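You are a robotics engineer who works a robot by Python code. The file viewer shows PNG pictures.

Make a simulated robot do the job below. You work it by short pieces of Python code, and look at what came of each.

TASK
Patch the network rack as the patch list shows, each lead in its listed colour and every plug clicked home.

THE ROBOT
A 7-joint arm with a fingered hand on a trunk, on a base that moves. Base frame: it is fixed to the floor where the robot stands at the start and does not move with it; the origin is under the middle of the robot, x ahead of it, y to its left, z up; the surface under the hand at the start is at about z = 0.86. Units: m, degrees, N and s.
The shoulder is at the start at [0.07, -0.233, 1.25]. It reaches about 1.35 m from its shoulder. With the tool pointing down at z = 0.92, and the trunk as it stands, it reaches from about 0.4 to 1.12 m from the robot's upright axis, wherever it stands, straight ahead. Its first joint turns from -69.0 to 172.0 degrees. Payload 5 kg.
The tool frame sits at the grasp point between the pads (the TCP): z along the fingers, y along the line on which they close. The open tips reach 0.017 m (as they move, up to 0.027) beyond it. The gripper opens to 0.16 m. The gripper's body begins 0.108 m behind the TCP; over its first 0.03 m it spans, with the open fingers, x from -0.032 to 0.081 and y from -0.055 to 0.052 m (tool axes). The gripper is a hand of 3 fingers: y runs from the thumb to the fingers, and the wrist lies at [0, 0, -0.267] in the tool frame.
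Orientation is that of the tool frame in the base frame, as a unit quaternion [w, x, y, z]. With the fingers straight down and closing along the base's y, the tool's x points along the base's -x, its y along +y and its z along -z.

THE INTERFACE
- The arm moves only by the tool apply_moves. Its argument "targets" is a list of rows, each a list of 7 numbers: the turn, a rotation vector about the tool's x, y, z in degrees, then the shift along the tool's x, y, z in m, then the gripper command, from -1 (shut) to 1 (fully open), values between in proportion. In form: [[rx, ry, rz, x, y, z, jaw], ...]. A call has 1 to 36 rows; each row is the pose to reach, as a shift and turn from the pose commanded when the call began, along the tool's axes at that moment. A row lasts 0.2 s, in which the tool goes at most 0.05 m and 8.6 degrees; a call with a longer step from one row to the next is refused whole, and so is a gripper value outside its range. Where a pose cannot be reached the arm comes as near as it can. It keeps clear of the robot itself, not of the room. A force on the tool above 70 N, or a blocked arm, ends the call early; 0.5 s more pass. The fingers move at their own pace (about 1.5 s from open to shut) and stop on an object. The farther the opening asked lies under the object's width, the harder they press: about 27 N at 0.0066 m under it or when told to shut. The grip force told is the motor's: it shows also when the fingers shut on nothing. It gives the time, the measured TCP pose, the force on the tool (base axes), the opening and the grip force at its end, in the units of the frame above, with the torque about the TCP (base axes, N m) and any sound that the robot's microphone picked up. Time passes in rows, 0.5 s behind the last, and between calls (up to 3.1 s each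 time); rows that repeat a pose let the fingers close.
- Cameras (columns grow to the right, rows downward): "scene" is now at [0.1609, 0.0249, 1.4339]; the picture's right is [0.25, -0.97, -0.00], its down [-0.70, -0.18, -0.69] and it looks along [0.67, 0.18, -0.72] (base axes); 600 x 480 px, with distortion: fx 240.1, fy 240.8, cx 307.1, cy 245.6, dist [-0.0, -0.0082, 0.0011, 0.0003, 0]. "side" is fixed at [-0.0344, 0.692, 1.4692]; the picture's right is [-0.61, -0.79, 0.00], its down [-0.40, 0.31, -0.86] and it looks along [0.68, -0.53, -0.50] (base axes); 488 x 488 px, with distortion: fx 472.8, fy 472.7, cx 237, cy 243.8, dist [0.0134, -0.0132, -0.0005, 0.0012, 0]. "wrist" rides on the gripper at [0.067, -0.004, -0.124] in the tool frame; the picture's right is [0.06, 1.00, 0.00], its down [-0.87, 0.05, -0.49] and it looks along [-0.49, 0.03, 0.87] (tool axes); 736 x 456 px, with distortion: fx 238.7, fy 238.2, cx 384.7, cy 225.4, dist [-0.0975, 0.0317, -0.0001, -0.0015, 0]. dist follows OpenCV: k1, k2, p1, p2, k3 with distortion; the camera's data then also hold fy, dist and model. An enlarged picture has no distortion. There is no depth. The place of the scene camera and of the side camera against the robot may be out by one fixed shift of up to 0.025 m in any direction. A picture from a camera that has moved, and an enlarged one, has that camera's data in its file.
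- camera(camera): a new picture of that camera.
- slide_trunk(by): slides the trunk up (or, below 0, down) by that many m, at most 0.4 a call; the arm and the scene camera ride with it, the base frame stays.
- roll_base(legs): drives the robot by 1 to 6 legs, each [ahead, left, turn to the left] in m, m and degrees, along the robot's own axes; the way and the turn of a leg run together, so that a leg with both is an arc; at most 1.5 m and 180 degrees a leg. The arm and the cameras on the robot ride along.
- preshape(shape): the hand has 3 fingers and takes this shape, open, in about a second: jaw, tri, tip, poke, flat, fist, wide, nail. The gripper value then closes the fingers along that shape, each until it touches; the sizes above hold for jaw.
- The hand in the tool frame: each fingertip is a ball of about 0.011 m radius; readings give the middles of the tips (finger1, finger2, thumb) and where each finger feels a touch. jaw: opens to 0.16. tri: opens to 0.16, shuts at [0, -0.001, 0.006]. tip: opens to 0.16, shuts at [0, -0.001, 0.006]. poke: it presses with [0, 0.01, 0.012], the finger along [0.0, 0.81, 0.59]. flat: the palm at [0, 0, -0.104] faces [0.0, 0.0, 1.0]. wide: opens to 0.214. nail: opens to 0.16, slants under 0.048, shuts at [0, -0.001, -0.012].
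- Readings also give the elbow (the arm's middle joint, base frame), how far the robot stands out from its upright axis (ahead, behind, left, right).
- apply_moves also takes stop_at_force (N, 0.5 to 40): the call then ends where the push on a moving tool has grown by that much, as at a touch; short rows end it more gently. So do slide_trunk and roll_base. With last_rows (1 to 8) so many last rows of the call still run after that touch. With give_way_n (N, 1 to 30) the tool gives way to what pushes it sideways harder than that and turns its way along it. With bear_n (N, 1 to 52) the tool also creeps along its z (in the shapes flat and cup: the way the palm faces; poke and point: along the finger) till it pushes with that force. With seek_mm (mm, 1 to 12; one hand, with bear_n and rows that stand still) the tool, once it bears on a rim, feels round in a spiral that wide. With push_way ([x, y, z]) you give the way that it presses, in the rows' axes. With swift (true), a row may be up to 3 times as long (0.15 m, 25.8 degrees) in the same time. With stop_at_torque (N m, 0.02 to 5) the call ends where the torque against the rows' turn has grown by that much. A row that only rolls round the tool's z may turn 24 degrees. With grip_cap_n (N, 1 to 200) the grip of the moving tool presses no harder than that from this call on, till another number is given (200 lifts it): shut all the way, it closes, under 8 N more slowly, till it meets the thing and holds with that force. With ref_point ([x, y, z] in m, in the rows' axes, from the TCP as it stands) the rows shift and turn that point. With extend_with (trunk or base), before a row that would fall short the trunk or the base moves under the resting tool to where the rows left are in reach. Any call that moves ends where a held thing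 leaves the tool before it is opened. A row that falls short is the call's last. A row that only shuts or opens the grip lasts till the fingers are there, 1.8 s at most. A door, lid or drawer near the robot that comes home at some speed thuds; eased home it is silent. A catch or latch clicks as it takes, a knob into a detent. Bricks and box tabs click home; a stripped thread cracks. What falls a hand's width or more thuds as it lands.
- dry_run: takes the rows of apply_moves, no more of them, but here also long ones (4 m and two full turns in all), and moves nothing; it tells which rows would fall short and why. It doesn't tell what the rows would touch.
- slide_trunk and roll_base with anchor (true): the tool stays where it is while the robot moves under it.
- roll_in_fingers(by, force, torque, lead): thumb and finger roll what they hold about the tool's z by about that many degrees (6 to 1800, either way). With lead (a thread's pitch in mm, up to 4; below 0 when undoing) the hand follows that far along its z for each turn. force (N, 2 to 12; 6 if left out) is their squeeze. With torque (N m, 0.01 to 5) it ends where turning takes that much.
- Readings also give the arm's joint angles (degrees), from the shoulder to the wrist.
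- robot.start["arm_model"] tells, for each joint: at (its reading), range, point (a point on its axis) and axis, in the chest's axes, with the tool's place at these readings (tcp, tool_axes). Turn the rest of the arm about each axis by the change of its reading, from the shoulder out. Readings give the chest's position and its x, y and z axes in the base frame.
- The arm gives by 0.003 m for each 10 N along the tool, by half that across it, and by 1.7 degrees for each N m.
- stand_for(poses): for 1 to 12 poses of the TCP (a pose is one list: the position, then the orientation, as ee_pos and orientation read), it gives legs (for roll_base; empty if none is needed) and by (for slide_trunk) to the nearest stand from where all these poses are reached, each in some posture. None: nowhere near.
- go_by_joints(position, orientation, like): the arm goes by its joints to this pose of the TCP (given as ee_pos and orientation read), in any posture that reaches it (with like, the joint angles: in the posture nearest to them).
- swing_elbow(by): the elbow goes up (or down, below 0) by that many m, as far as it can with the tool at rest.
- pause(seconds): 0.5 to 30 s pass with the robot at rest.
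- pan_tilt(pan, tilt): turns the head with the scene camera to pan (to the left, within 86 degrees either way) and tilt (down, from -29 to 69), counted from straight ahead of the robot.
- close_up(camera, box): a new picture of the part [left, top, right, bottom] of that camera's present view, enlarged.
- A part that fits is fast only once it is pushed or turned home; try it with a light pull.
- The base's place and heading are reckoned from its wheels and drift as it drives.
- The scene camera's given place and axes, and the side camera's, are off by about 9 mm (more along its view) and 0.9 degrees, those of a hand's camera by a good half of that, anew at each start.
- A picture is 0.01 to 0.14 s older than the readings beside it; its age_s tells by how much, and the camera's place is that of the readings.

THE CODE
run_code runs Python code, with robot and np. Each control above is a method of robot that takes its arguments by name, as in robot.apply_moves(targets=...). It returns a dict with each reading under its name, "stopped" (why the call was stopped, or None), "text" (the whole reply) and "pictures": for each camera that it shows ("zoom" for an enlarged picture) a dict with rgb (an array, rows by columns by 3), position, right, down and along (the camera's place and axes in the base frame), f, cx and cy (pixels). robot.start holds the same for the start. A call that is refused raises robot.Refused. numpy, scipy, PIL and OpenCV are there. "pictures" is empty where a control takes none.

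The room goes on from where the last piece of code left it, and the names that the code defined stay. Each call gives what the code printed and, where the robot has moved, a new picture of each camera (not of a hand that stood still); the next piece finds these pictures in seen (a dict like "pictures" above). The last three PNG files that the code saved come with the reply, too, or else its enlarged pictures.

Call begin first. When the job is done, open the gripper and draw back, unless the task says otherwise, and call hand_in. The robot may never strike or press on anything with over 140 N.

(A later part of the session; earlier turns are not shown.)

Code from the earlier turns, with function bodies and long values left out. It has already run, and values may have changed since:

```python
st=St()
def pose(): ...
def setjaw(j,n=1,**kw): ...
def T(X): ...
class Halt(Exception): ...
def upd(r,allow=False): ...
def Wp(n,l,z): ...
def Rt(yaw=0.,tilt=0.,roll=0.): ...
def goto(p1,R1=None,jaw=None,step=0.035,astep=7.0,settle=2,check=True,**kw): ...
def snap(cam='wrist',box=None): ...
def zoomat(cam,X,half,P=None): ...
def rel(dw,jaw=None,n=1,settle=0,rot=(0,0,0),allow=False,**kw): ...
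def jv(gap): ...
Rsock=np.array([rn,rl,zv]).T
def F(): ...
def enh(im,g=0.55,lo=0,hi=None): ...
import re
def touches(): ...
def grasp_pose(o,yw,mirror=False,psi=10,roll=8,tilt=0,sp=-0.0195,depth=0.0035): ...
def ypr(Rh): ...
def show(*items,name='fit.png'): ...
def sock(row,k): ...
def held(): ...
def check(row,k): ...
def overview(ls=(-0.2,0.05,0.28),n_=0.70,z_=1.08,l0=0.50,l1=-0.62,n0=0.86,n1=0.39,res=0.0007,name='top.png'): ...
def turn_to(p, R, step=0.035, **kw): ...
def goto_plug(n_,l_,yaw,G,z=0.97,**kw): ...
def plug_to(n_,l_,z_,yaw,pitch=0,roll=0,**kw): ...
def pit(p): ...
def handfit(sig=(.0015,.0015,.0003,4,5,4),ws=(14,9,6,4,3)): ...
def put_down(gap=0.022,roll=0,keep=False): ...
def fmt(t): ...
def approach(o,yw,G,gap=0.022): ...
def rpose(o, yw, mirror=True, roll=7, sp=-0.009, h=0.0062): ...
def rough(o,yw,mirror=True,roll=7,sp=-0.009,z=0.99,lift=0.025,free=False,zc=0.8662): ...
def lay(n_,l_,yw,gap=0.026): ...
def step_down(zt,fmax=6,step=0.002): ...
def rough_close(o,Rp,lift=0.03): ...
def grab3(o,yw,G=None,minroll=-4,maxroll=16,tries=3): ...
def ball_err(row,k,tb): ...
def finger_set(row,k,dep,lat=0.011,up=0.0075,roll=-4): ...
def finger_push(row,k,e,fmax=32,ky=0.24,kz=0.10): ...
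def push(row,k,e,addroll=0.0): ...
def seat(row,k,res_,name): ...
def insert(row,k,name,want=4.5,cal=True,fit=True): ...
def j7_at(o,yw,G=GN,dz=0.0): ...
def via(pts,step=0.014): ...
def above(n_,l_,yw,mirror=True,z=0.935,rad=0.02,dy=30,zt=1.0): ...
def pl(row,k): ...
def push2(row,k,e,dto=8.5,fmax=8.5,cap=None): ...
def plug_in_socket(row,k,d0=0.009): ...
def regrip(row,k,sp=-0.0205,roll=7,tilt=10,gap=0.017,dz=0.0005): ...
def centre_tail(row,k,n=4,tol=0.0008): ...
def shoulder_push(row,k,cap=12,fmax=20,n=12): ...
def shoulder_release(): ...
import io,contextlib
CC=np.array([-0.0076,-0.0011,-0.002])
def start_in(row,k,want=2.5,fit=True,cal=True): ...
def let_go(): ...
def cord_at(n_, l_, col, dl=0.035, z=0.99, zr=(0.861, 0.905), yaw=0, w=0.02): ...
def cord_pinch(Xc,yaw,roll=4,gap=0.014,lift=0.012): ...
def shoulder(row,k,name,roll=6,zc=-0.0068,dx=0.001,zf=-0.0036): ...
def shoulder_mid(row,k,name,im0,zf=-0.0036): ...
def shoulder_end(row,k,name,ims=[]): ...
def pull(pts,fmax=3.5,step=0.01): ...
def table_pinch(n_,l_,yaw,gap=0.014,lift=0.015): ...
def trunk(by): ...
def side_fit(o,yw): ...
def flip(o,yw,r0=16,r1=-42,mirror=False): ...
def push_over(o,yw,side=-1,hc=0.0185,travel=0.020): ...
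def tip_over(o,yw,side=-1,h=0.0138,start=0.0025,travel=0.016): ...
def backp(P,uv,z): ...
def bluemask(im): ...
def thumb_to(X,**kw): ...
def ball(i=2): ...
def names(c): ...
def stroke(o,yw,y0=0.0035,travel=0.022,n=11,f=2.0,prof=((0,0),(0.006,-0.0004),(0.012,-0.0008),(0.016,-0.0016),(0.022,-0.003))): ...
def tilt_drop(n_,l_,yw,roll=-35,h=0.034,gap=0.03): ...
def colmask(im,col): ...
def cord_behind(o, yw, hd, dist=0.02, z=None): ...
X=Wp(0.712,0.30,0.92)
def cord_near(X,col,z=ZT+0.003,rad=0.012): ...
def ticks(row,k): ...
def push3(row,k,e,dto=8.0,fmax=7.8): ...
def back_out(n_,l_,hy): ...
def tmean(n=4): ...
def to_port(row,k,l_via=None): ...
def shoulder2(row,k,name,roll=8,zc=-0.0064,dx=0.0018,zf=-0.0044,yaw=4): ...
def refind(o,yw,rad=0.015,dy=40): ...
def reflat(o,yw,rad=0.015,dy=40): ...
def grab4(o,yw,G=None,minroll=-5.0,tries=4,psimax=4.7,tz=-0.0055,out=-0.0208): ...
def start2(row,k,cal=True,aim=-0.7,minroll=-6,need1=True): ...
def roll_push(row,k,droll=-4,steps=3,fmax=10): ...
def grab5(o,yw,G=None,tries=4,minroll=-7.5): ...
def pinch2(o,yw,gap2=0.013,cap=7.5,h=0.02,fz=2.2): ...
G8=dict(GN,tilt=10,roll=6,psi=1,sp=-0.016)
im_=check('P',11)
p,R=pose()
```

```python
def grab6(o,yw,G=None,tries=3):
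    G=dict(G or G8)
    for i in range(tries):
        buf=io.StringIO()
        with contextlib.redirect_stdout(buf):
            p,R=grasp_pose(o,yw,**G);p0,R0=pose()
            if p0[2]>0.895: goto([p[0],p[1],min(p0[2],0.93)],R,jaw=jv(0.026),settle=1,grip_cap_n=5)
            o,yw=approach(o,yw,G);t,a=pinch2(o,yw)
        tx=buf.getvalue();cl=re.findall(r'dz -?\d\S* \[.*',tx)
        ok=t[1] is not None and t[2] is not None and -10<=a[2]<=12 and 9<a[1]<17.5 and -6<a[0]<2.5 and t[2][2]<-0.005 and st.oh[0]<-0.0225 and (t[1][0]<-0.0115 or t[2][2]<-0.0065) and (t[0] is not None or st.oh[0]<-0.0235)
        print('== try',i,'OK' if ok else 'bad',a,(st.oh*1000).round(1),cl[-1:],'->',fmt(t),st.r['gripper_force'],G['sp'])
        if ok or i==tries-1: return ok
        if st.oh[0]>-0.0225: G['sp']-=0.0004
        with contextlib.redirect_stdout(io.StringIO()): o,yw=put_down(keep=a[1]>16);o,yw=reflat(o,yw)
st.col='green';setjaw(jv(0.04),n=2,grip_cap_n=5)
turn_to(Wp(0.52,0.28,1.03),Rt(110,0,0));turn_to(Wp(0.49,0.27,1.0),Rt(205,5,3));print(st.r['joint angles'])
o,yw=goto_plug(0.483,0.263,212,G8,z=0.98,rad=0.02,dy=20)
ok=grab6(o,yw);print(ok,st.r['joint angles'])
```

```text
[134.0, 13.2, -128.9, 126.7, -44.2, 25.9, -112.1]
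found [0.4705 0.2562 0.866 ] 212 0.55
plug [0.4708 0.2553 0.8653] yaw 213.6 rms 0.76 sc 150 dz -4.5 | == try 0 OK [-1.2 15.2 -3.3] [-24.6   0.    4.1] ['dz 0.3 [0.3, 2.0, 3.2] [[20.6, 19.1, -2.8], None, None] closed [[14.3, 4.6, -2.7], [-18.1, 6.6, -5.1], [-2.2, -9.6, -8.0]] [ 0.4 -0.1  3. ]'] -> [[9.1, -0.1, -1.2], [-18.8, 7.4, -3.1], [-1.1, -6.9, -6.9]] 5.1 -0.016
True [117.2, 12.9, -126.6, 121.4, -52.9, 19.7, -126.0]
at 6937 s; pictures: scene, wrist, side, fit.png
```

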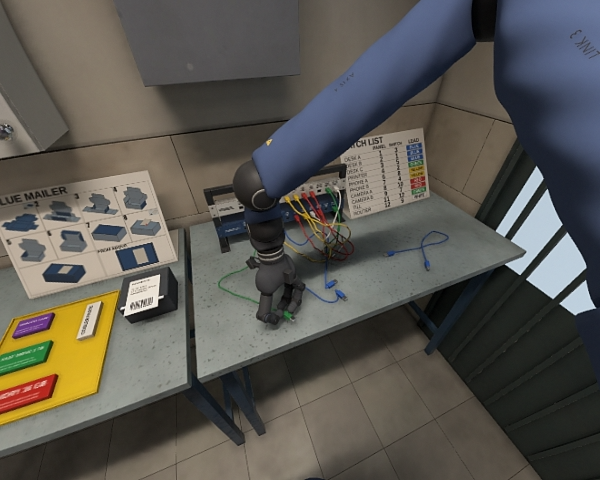

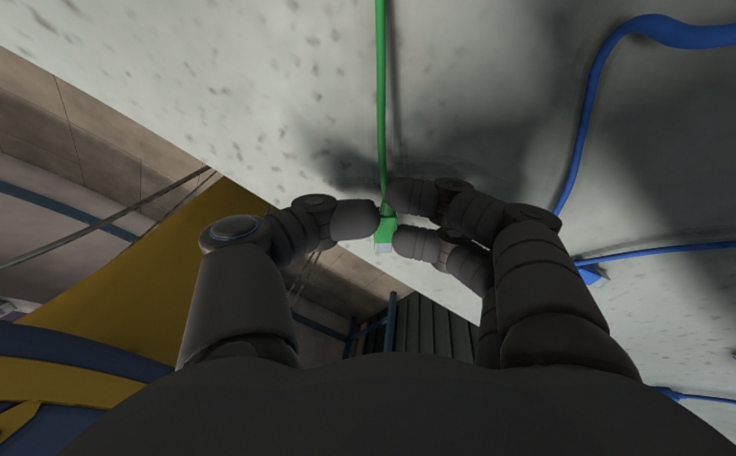

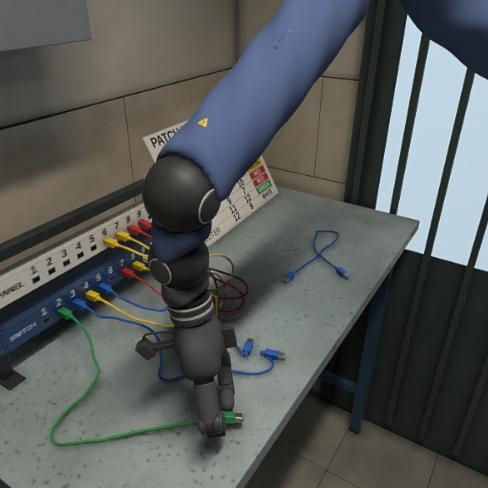

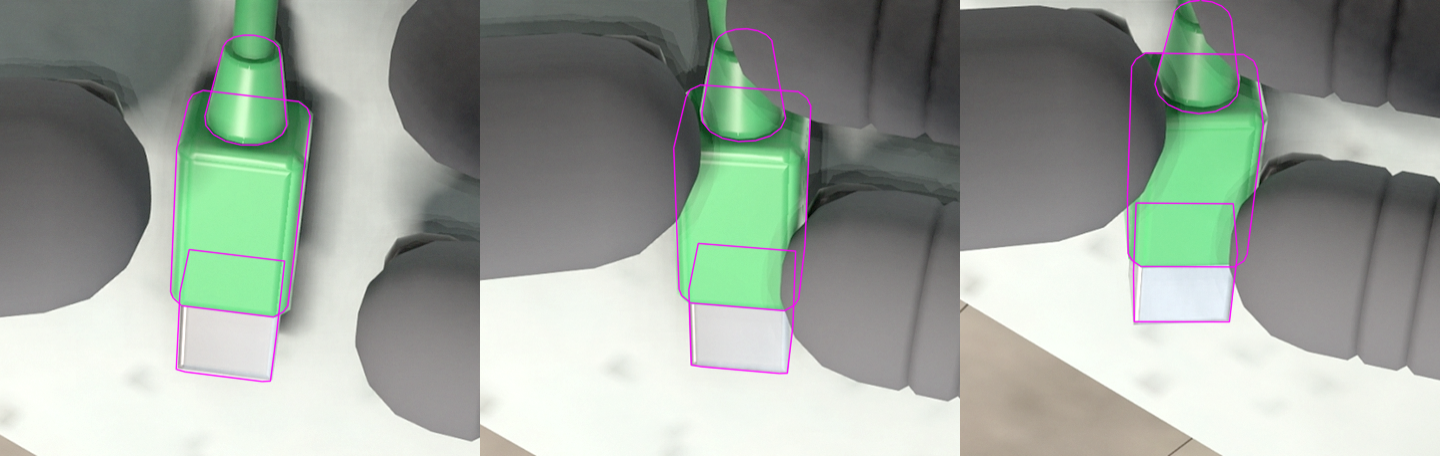

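```python
for w_ in ((0.475,0.29,0.96,195),(0.49,0.33,1.06,160),(0.54,0.35,1.13,110),(0.60,0.32,1.15,60),(0.65,0.26,1.14,20)):
    plug_to(*w_,step=0.02,astep=6,settle=0,stop_at_force=4);print(F(),fmt(touches()))
upd(robot.pause(seconds=0.6));show(handfit())
```

```text
[0.5 0.2 0.3] [[9.3, -0.3, -0.7], [-19.3, 6.5, -2.4], [-0.4, -7.3, -7.1]]
[ 0.4 -1.1 -0.2] [[9.5, 0.1, -0.5], [-20.4, 7.8, -2.3], [-1.1, -7.3, -7.1]]
[-0.2 -0.2 -0.1] [[8.2, 0.3, -0.9], [-19.6, 7.2, -2.5], [-0.2, -6.7, -6.9]]
[ 0.3  0.1 -0.6] [[9.4, 0.0, -1.2], [-19.9, 7.3, -1.5], [-0.8, -7.3, -6.8]]
[ 0.4 -0.1 -0.6] [[8.9, 0.1, -1.2], [-20.0, 6.3, -0.8], [-0.1, -7.5, -7.8]]
in hand d mm [ 0.2 -0.1  0.2] ypr [-0.5  1.  -3.4] rms 0.77 score 101 sd [0.2 0.1 0.3 0.2 0.3 0.6]
oh [-24.3  -0.4   3.7] psi,tilt,roll [-1.6 14.2 -6.8] 5.4 [[-33.8, 1.3, -3.2], [-5.6, 6.4, 5.4], [-25.3, -6.7, 4.7]]
at 6956 s; pictures: scene, wrist, side, fit.png
```

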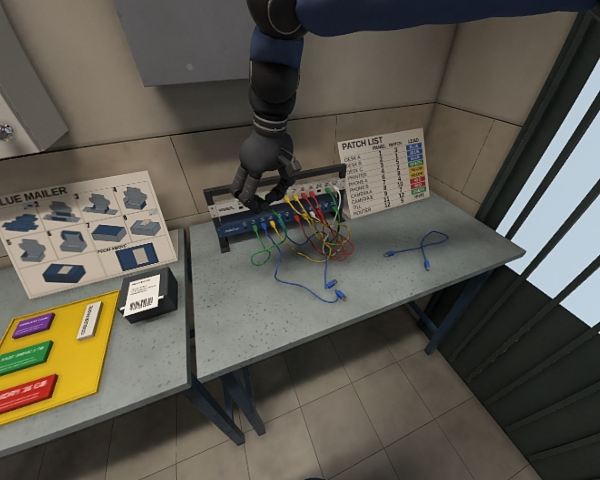

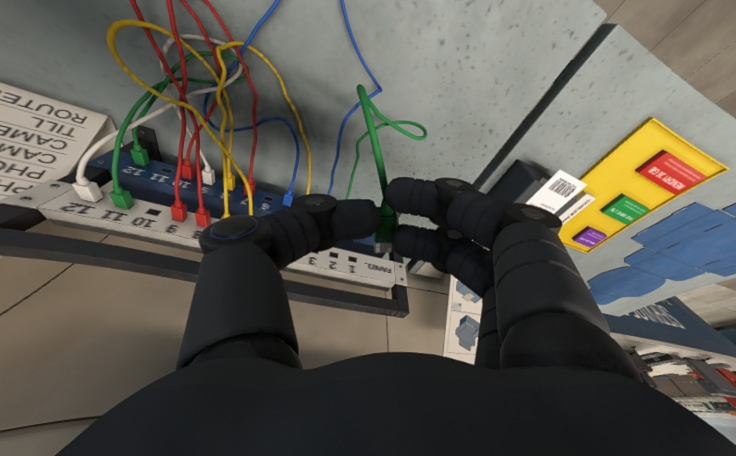

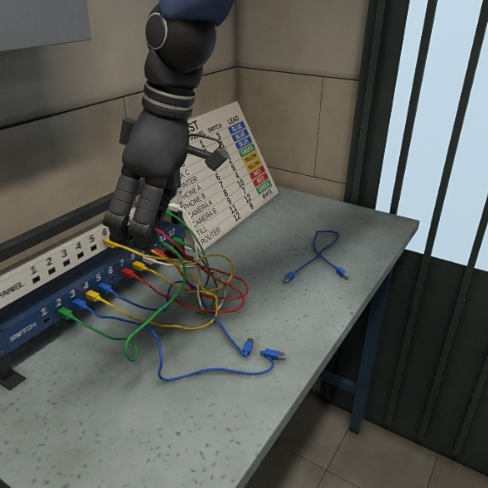

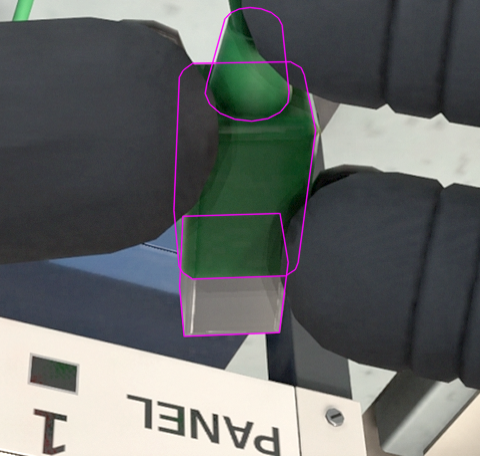

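```python
l4=pl('P',4)[1]
for w_ in ((0.70,l4+0.005,1.08,3),(0.765,l4,1.043,0)):
    plug_to(*w_,step=0.016,astep=6,settle=0,stop_at_force=4);print(F(),fmt(touches()))
plug_to(0.776,l4,1.030,0,step=0.008,settle=2,stop_at_force=5);upd(robot.pause(seconds=0.6));print(F())
print(start2('P',4,aim=-1.2,minroll=-13,need1=False))
```

```text
[-0.6 -0.1  0.9] [[9.1, 0.2, -0.7], [-19.7, 6.9, -2.6], [-0.7, -6.6, -7.3]]
[ 0.3 -0.   0.1] [[9.7, 0.6, -1.0], [-20.4, 6.9, -2.1], [-1.7, -7.6, -6.6]]
[0.1 0.1 0.1]
in hand d mm [ 0.1  0.3 -0. ] ypr [-0.6  0.1 -0.1] rms 0.49 score 106 sd [0.2 0.  0.3 0.1 0.3 0.6]
oh [-24.2  -0.2   3.6] psi,tilt,roll [-0.9 14.1 -6.8] 5.3 [[-33.2, -0.4, -3.6], [-5.6, 6.4, 5.4], [-25.1, -7.1, 4.2]]
e [-2.4  0.4 -0.2] [-0.7 -0.2  0.4] [-0.  14.1 -6.6] [[9.2, 1.2, -1.4], [-18.3, 5.9, -2.2], [-1.9, -6.9, -7.0]]
e [-2.6  0.4  0.6] [ 0.3 -0.4 -1.1]
-1.5:[0.0, -0.0, -0.2] -0.5:[-0.2, 0.0, -0.6] 0.6:[-0.1, 0.2, 0.4] 1.4:[-1.9, 0.2, -0.2] 2.4:[-2.3, -0.3, 0.4] 3.3:[-3.4, -0.4, 0.3] 4.3:[-3.6, 0.7, 1.3] 5.6:[-3.0, -0.2, -0.6] 6.2:[-5.1, -0.6, 0.7] 7.0:[-6.8, -0.1, 0.7] 7.9:[-7.8, 0.4, 0.9] 8.7:[-9.1, -0.6, -0.2] [[9.5, 0.7, -1.9], [-16.9, 5.9, -1.7], [-1.5, -7.2, -5.1]] force
force
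at 7000 s; pictures: scene, wrist, side, fit.png
```

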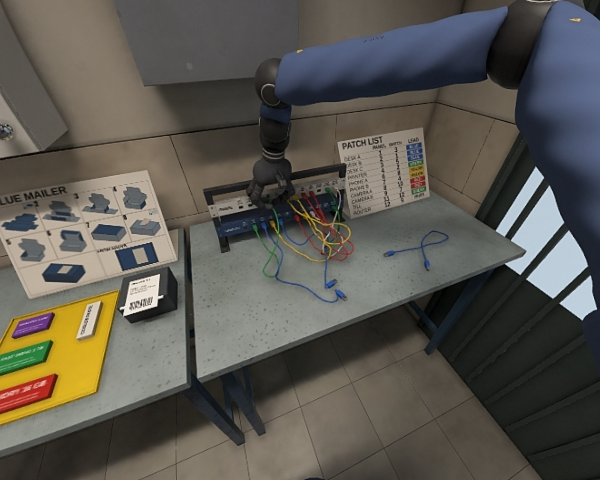

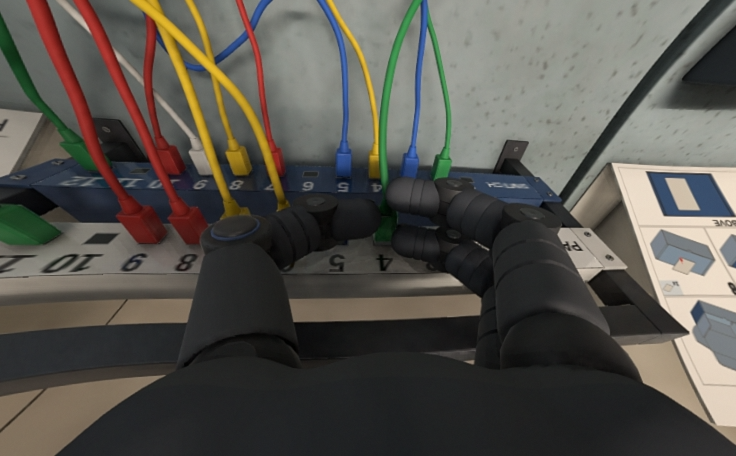

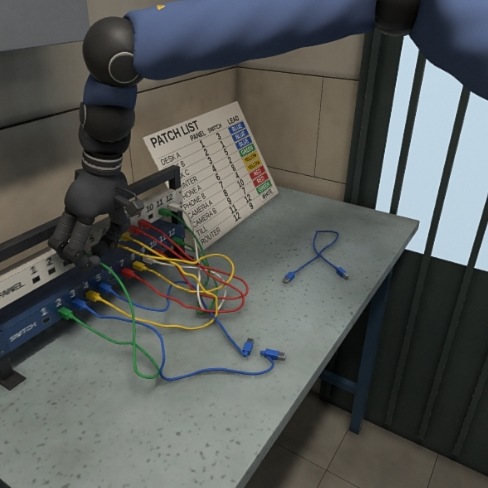

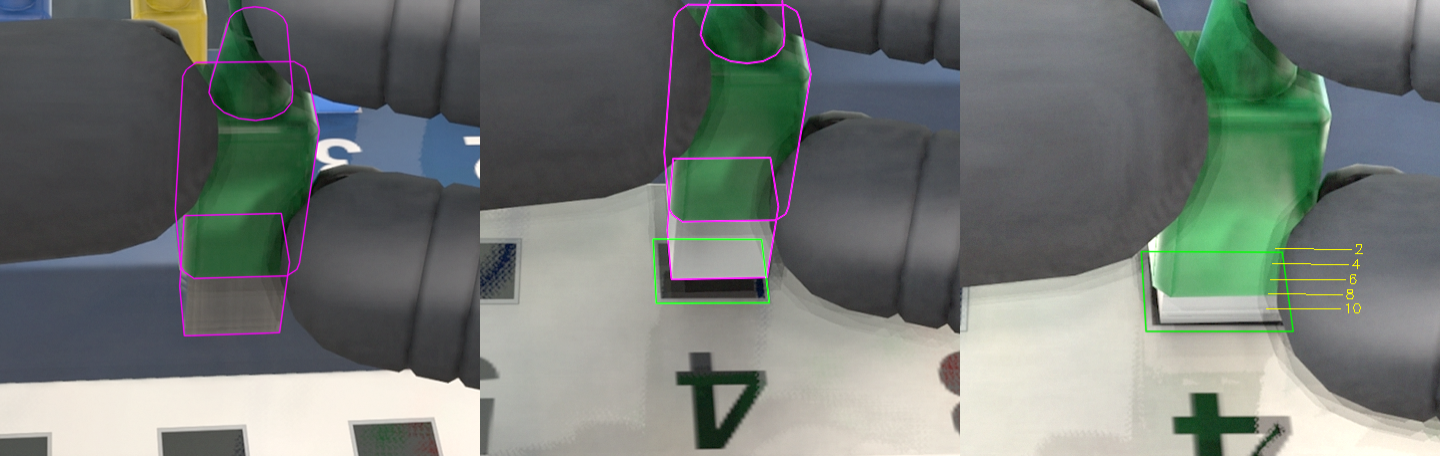

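```python
def shoulder_push(row,k,cap=12,fmax=20,n=12):
    log=[];f=F();sn=False;after=0
    for i in range(n):
        kw=dict(grip_cap_n=cap) if i==0 else {}
        dy=np.clip(np.sign(f[1])*max(abs(f[1])-1.5,0)*0.0001,-.0003,.0003);dz=np.clip(np.sign(f[2])*max(abs(f[2])-2,0)*0.0001,-.0003,.0003)
        r=rel(Rsock@[0.001,dy,dz],n=2,settle=2,**kw);f=F();t=touches();log.append(str(f.tolist()))
        after+=sn
        if 'snap' in r['text']: sn=True;log.append('SNAP')
        if f[0]<-fmax or after>=2 or t[1] is None or t[2] is None or t[2][0]>-0.002: break
    print(' '.join(log),fmt(touches()),sn);return sn
let_go();shoulder2('P',4,'green G1',roll=6,zc=-0.0064,zf=-0.0044)
```

```text
tail [-28.2   0.8  -0.7] dep 8.8
want [-26.4   1.3  -6.4] at [-26.3   1.   -6.6] [-0.4 -0.5  0.1] [None, None, [-5.4, -9.9, -14.0]]
closed [-0.2  0.2  0.1] [None, [-13.9, 4.4, -9.7], [-5.3, -9.8, -12.4]]
  tail [-28.1   1.2  -2.7] c [-26.4   0.7  -6.7] [-0.2  0.2  0.1] [None, [-13.9, 4.4, -9.7], [-5.3, -9.8, -12.4]]
  tail [-27.2   0.6  -3.5] c [-26.3  -0.1  -5.1] [-3.1 -0.1 -0.3] [None, [-15.2, 4.5, -9.6], [-5.9, -10.0, -13.2]]
  >> heard: snap
[-7.1, 0.2, -0.9] [-8.4, -0.2, 0.5] [-8.5, 1.0, 0.2] [-12.4, 0.2, 1.3] [-15.1, 1.0, 0.5] [-12.2, 1.8, 0.0] [-12.2, 1.4, 0.8] [-12.0, 1.3, 0.6] SNAP [-13.7, -0.4, -0.2] [-17.3, -0.8, -0.3] [None, [-15.2, 5.2, -10.1], [-4.5, -8.9, -13.9]] True
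rack n=8 dt [-0.1 -0.9 -0.7] rms 0.12 | depth 13.3 [ 0.4 -0.2] [ 0.2  1.4 -0.6] rms 1.03 sc 132
OK ['S12', 'S10', 'S5', 'S9', 'S8', 'P12', 'S7', 'P9', 'S4', 'P8', 'P7', 'S3', 'S2', 'P6', 'P11', 'P4']
at 7042 s; pictures: scene, wrist, side, fit.png
```

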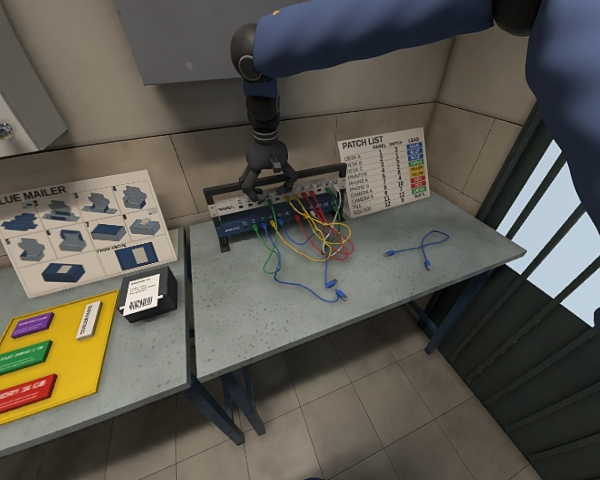

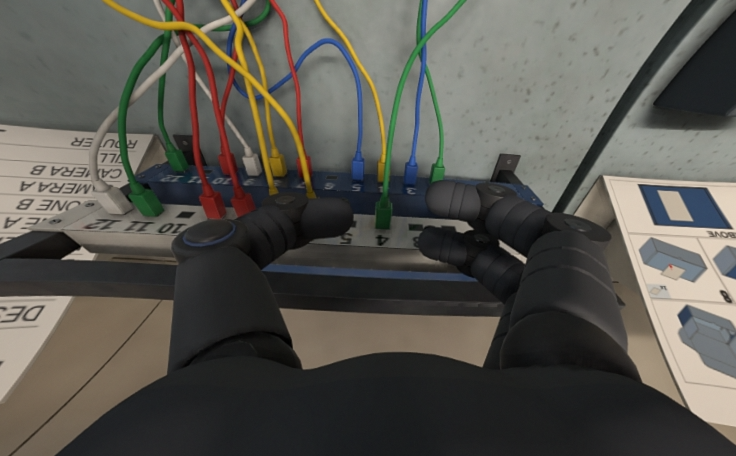

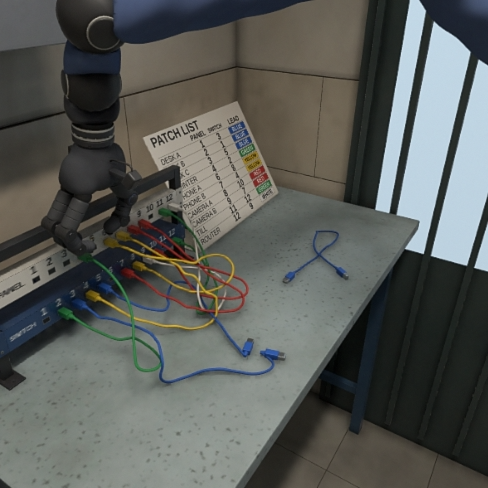

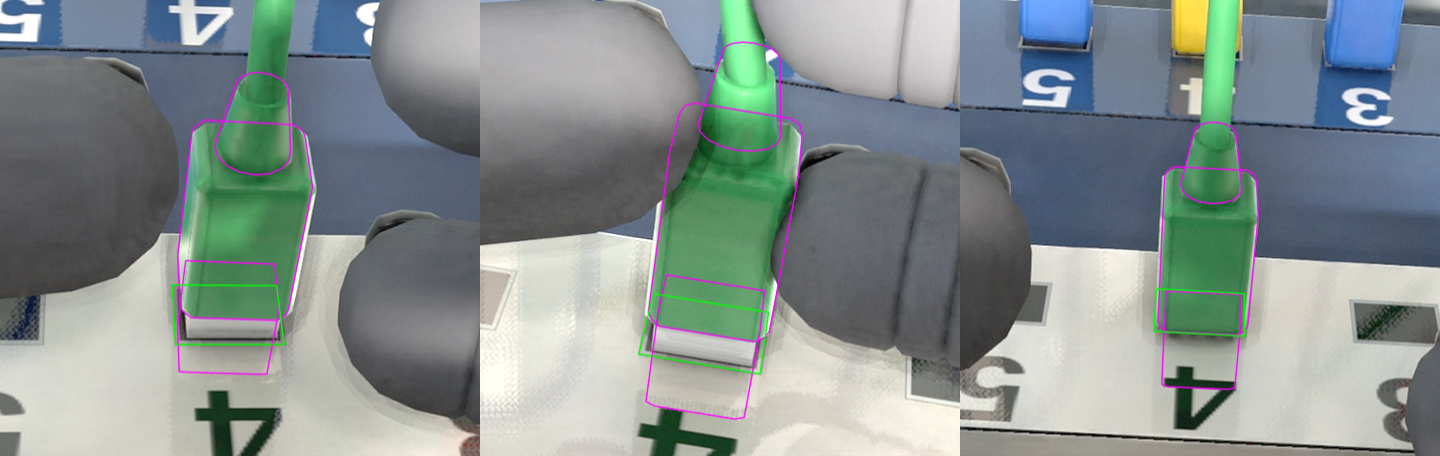

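```python
import inspect
names=['goto','rel','path','turn_to','Rt','Rplug','jv','setjaw','plug_to','trunk','to_port','overview','above','goto_plug','reflat','rough','lay','put_down','table_pinch','grab6','pinch2','start2','roll_push','back_out','let_go','shoulder2','shoulder_release','check','ticks']
p,R=pose();goto(Wp(0.70,0.22,1.09),R,settle=0)
overview(ls=(0.25,0.03,-0.2,-0.33),n_=0.66,z_=1.09)
```

```text
at 7056 s; pictures: scene, wrist, side, top.png
```

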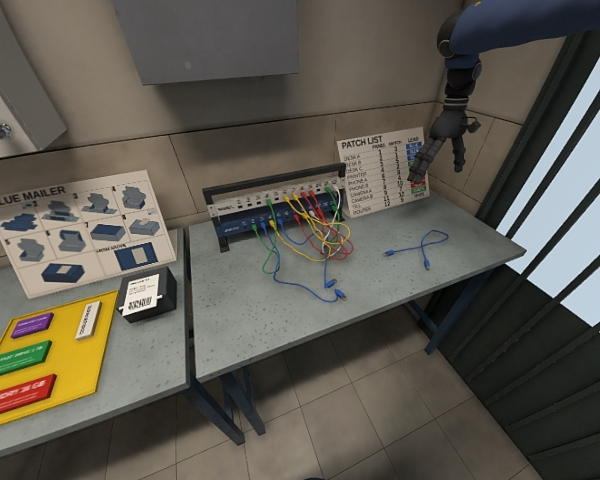

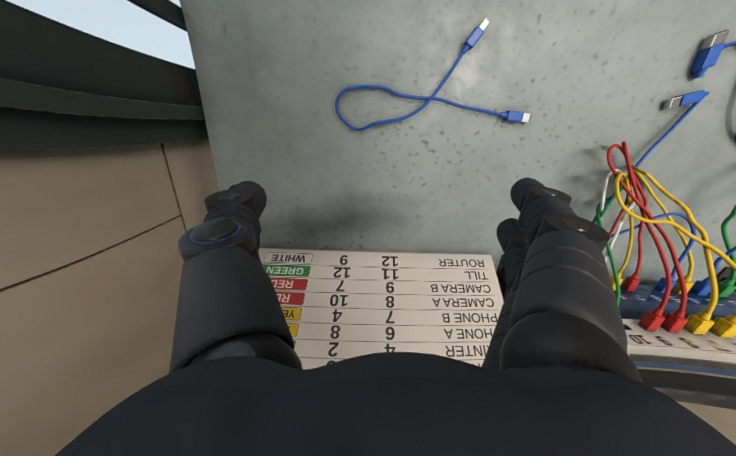

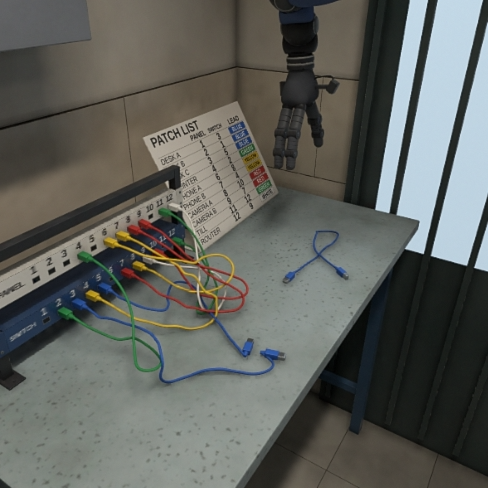

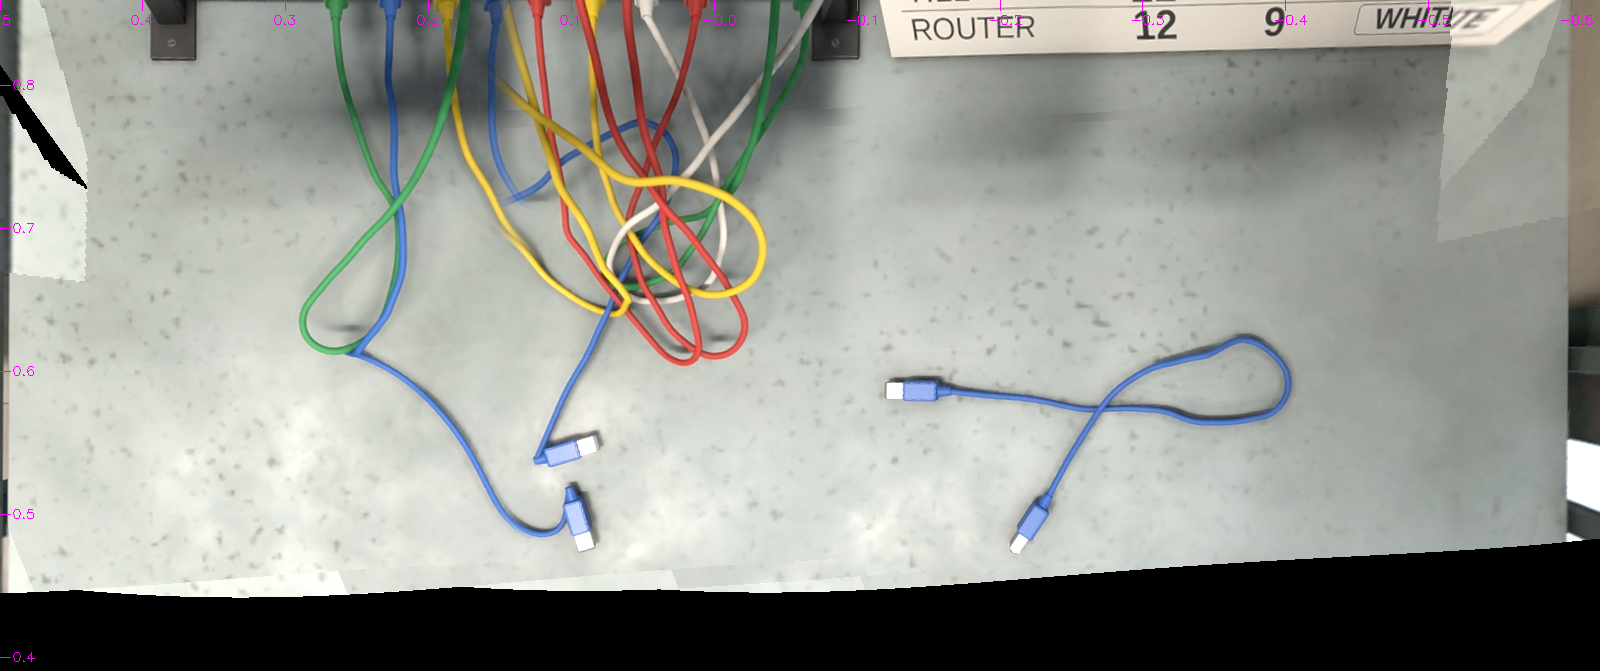

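```python
st.col='blue'
o,yw=above(0.587,-0.143,88,mirror=False)
print(T(o),yw,st.r['joint angles'],T(np.array(st.r['elbow'])))
```

```text
found [ 0.585  -0.1322  0.866 ] 90 0.61
plug [ 0.5847 -0.1319  0.8653] yaw 88.5 rms 0.80 sc 164 dz -2.8 | [ 0.5847 -0.1322  0.8662] 88.47330511011866 [119.2, 53.3, -126.1, 112.5, -67.7, 5.7, -45.8] [ 0.1909 -0.3375  1.4168]
at 7063 s; pictures: scene, wrist, side, fit.png
```

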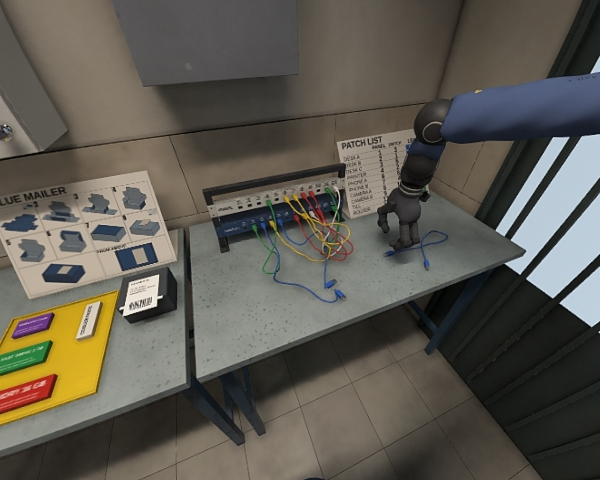

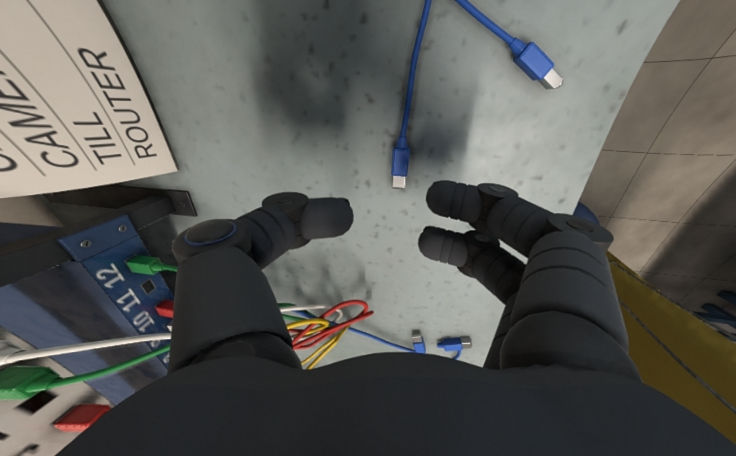

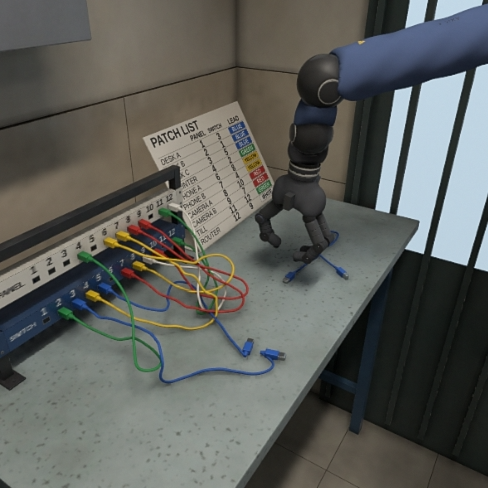

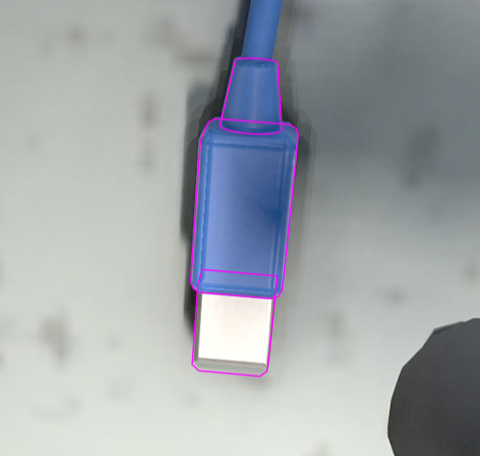

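```python
r_=rough(o,yw,mirror=False,roll=7,sp=-0.009,lift=0.025)
print(r_,fmt(touches()),st.oh,ypr(st.Rh))
```

```text
plug [ 0.5852 -0.1323  0.8657] yaw 89.0 rms 0.66 sc 167 dz -0.8 | plug [ 0.585  -0.1327  0.866 ] yaw 89.2 rms 0.60 sc 194 dz 0.1 | closed z 0.8651 [[11.5, 4.9, -4.6], [-10.3, 6.4, -1.8], [2.4, -8.9, -5.3]]
lifted 5.4 [[11.4, 4.7, -3.0], [-10.8, 4.9, -1.0], [6.3, -8.4, -0.8]]
None [[11.4, 4.7, -3.0], [-10.8, 4.9, -1.0], [6.3, -8.4, -0.8]] [-0.0031 -0.0005  0.0003] [-0.2 -0.1  6.7]
at 7077 s; pictures: scene, wrist, side, fit.png
```

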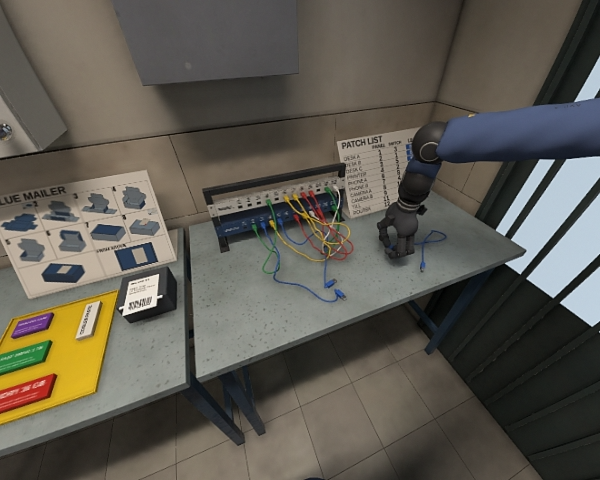

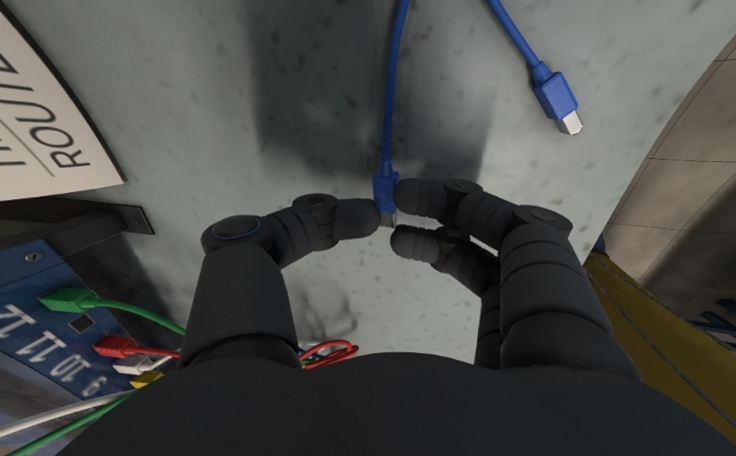

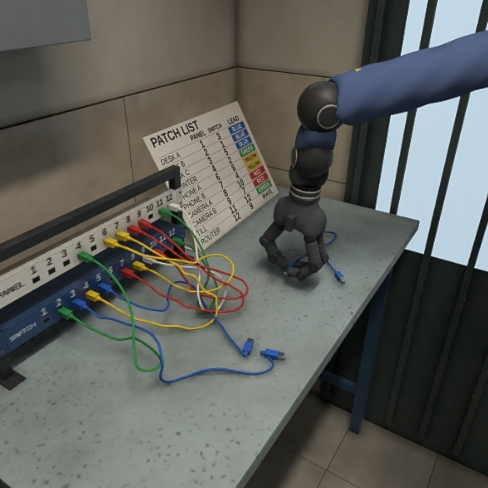

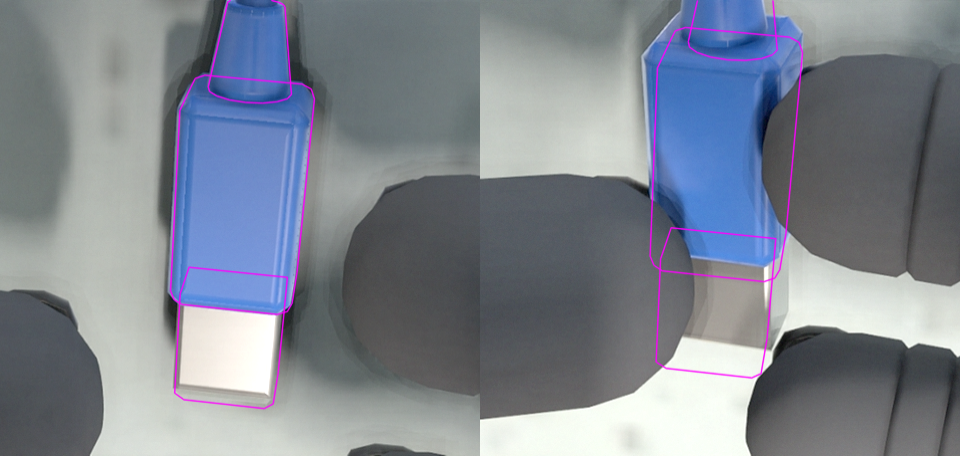

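```python
for i in range(3):
    upd(robot.pause(seconds=1.5));print(fmt(touches()),st.r['gripper_force'],st.r['finger_gap'])
im=handfit(sig=(.002,.002,.0003,6,10,20),ws=(24,14,9,6,4,3));show(im)
```

```text
[[13.3, 4.3, -4.7], [-10.6, 4.5, -1.6], [6.3, -9.7, -1.9]] 4.3 0.0055
[[14.3, 4.4, -5.0], [-10.6, 5.2, -2.8], [5.9, -9.2, -2.0]] 4.7 0.0055
[[13.7, 3.8, -4.8], [-10.4, 5.2, -1.9], [5.9, -9.4, -1.5]] 4.8 0.0055
in hand d mm [ 0.7 -0.4  0. ] ypr [ 2.8 -9.   4.4] rms 0.74 score 112 sd [0.1 0.  0.3 0.2 0.3 0.6]
oh [ 0.6  0.2 -2.1] psi,tilt,roll [-2.3  9.1 10.7] 4.8 [[-13.1, 4.6, -0.1], [11.2, 4.5, 0.7], [-5.8, -9.3, 0.4]]
at 7081 s; pictures: scene, wrist, side, fit.png
```

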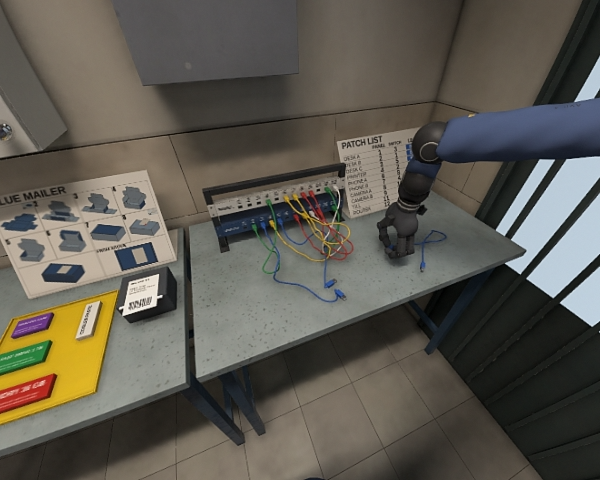

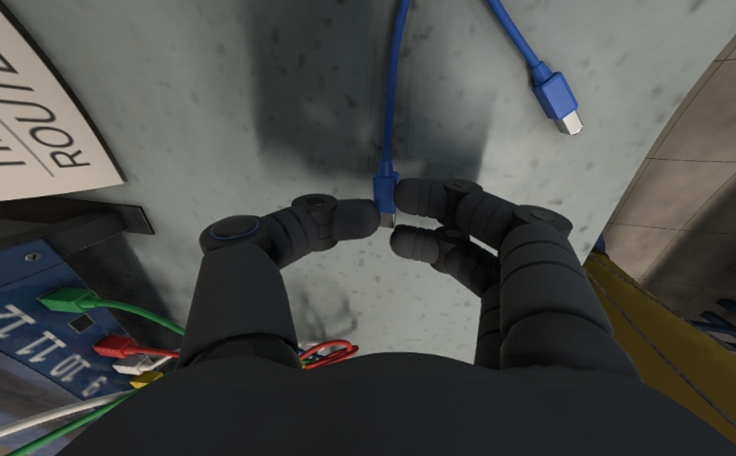

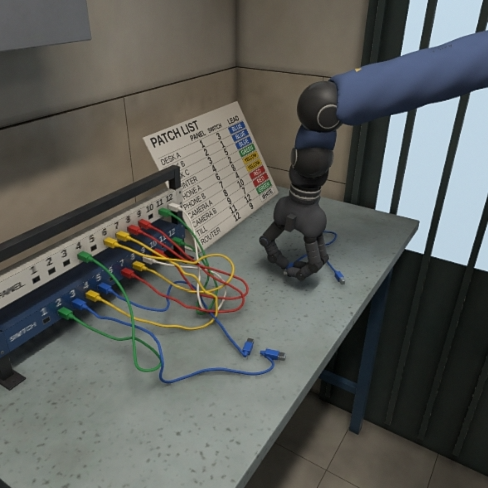

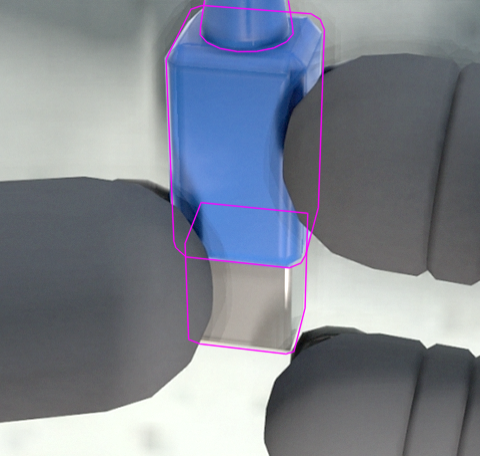

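```python
p,R=pose()
goto(Wp(0.585,-0.17,0.97),R,step=0.012,settle=1,stop_at_force=4);print(fmt(touches()),F())
held()
goto(Wp(0.58,-0.21,1.08),R,step=0.012,settle=2,stop_at_force=4);print(fmt(touches()),F(),T(np.array(st.r['elbow'])))
```

```text
[[14.3, 4.0, -5.8], [-11.0, 4.7, -1.7], [5.8, -8.5, -1.9]] [ 0.6  0.1 -1.3]
[[14.9, 4.5, -6.0], [-10.4, 5.3, -1.7], [6.1, -9.0, -2.4]] [-0.4  0.1 -0.2] [ 0.1294 -0.343   1.4583]
at 7091 s; pictures: scene, wrist, side
```

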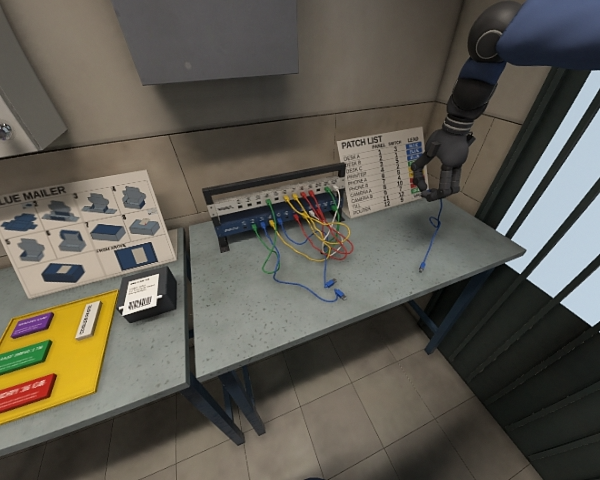

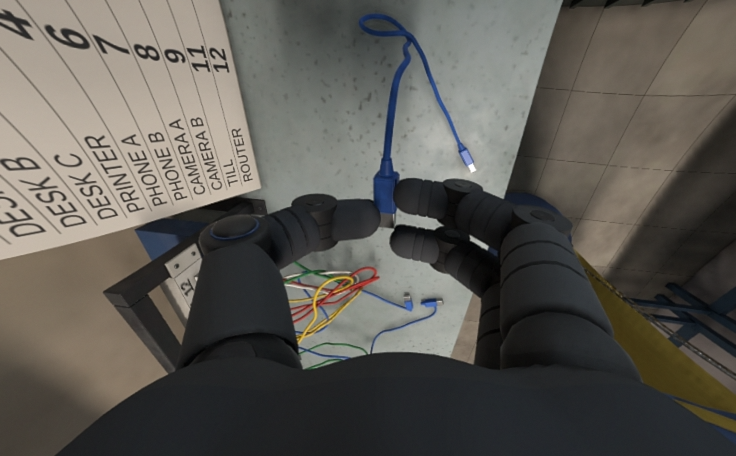

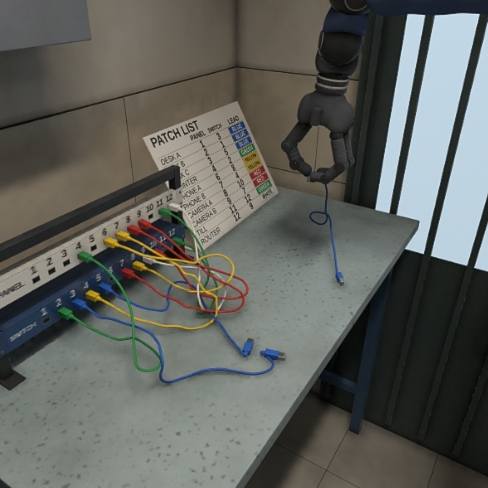

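```python
p,R=pose()
goto(Wp(0.555,-0.22,1.09),R,step=0.012,settle=1,stop_at_force=4)
trunk(0.13);a=enh(snap('side')['rgb'],0.8)
trunk(0.145);upd(robot.pause(seconds=1.0));b=enh(snap('side')['rgb'],0.8)
show(a,b)
```

```text
plug [ 0.553 -0.223  1.22 ] elbow [ 0.1  -0.35  1.59] [-0.778, 0.162] [[14.7, 4.3, -5.7], [-11.1, 5.1, -1.7], [6.3, -8.5, -1.9]]
plug [ 0.553 -0.225  1.365] elbow [ 0.1  -0.35  1.74] [-0.923, 0.017] [[14.5, 3.5, -6.1], [-10.9, 5.6, -1.9], [6.0, -8.7, -1.6]]
at 7099 s; pictures: scene, wrist, side, fit.png
```

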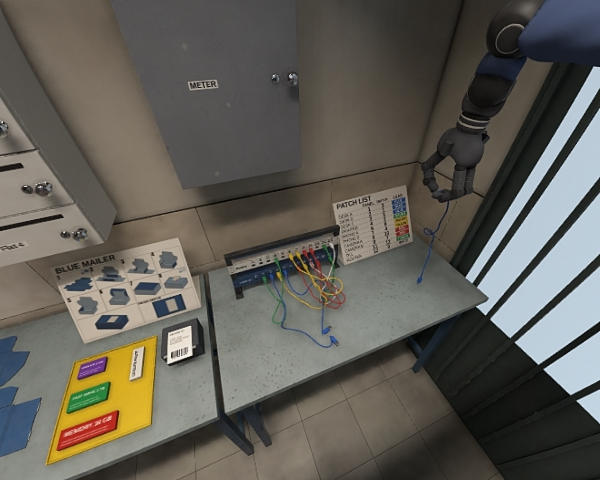

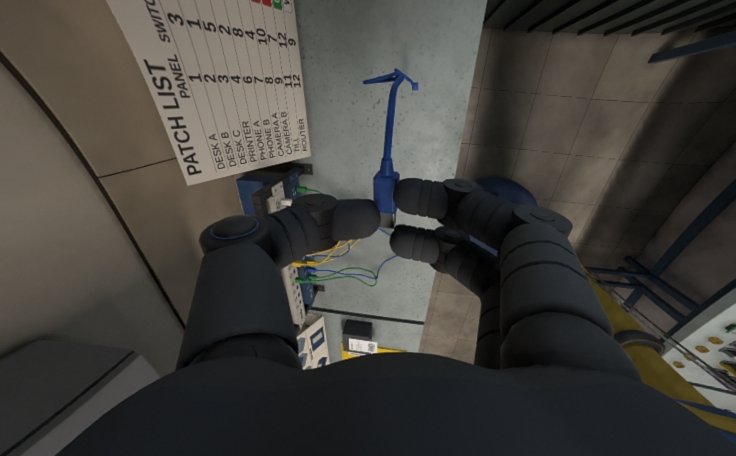

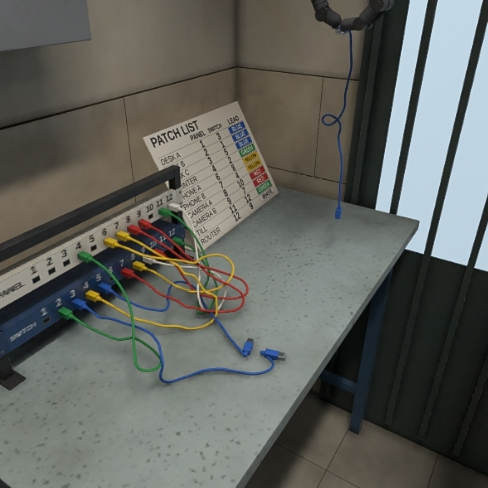

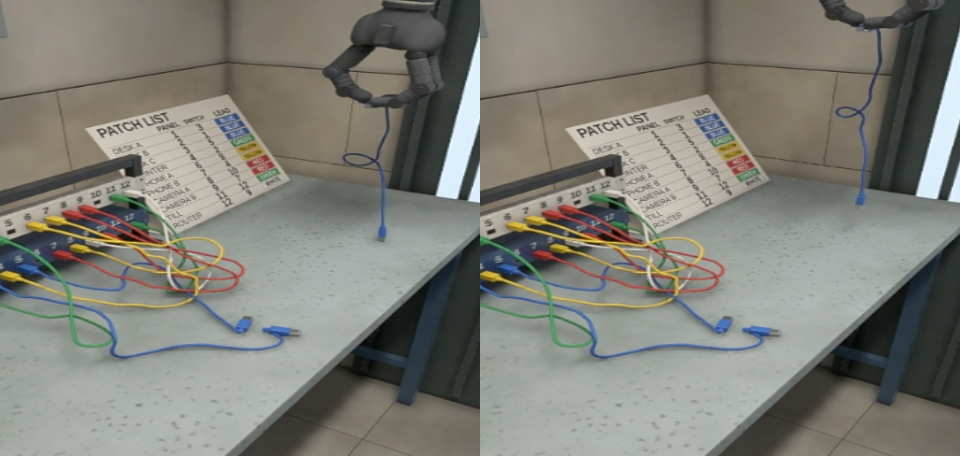

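```python
p,R=pose()
plug_to(0.555,0.05,1.365,60,step=0.018,settle=0,stop_at_force=5);held()
plug_to(0.555,0.37,1.365,10,step=0.018,settle=2,stop_at_force=5);held();upd(robot.pause(seconds=2.5))
print(fmt(touches()),st.r['joint angles'])
X=Wp(0.53,0.365,0.99)
show(enh(zoomat('side',X,120)['rgb'],0.8),enh(zoomat('scene',X,100)['rgb'],0.8))
```

```text
>> heard: thud
STOPPED: stopped in row 6: the held thing left the tool; the commanded pose is now the measured one
Traceback (most recent call last):
  File "code400", line 3, in <module>
    plug_to(0.555,0.37,1.365,10,step=0.018,settle=2,stop_at_force=5);held();upd(robot.pause(seconds=2.5))
    ~~~~~~~^^^^^^^^^^^^^^^^^^^^^^^^^^^^^^^^^^^^^^^^^^^^^^^^^^^^^^^^^
  File "code92", line 2, in plug_to
    R=Rplug(yaw,pitch,roll)@st.Rh.T;return goto(Wp(n_,l_,z_)-R@st.oh,R,**kw)
                                           ~~~~^^^^^^^^^^^^^^^^^^^^^^^^^^^^^
  File "code13", line 50, in goto
    r=upd(robot.apply_moves(targets=rows,**kw))
  File "code11", line 9, in upd
    if not (allow or st.allow): raise Halt(r['stopped'])
                                ^^^^^^^^^^^^^^^^^^^^^^^^
Halt: stopped in row 6: the held thing left the tool; the commanded pose is now the measured one
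at 7114 s; pictures: scene, wrist, side
```

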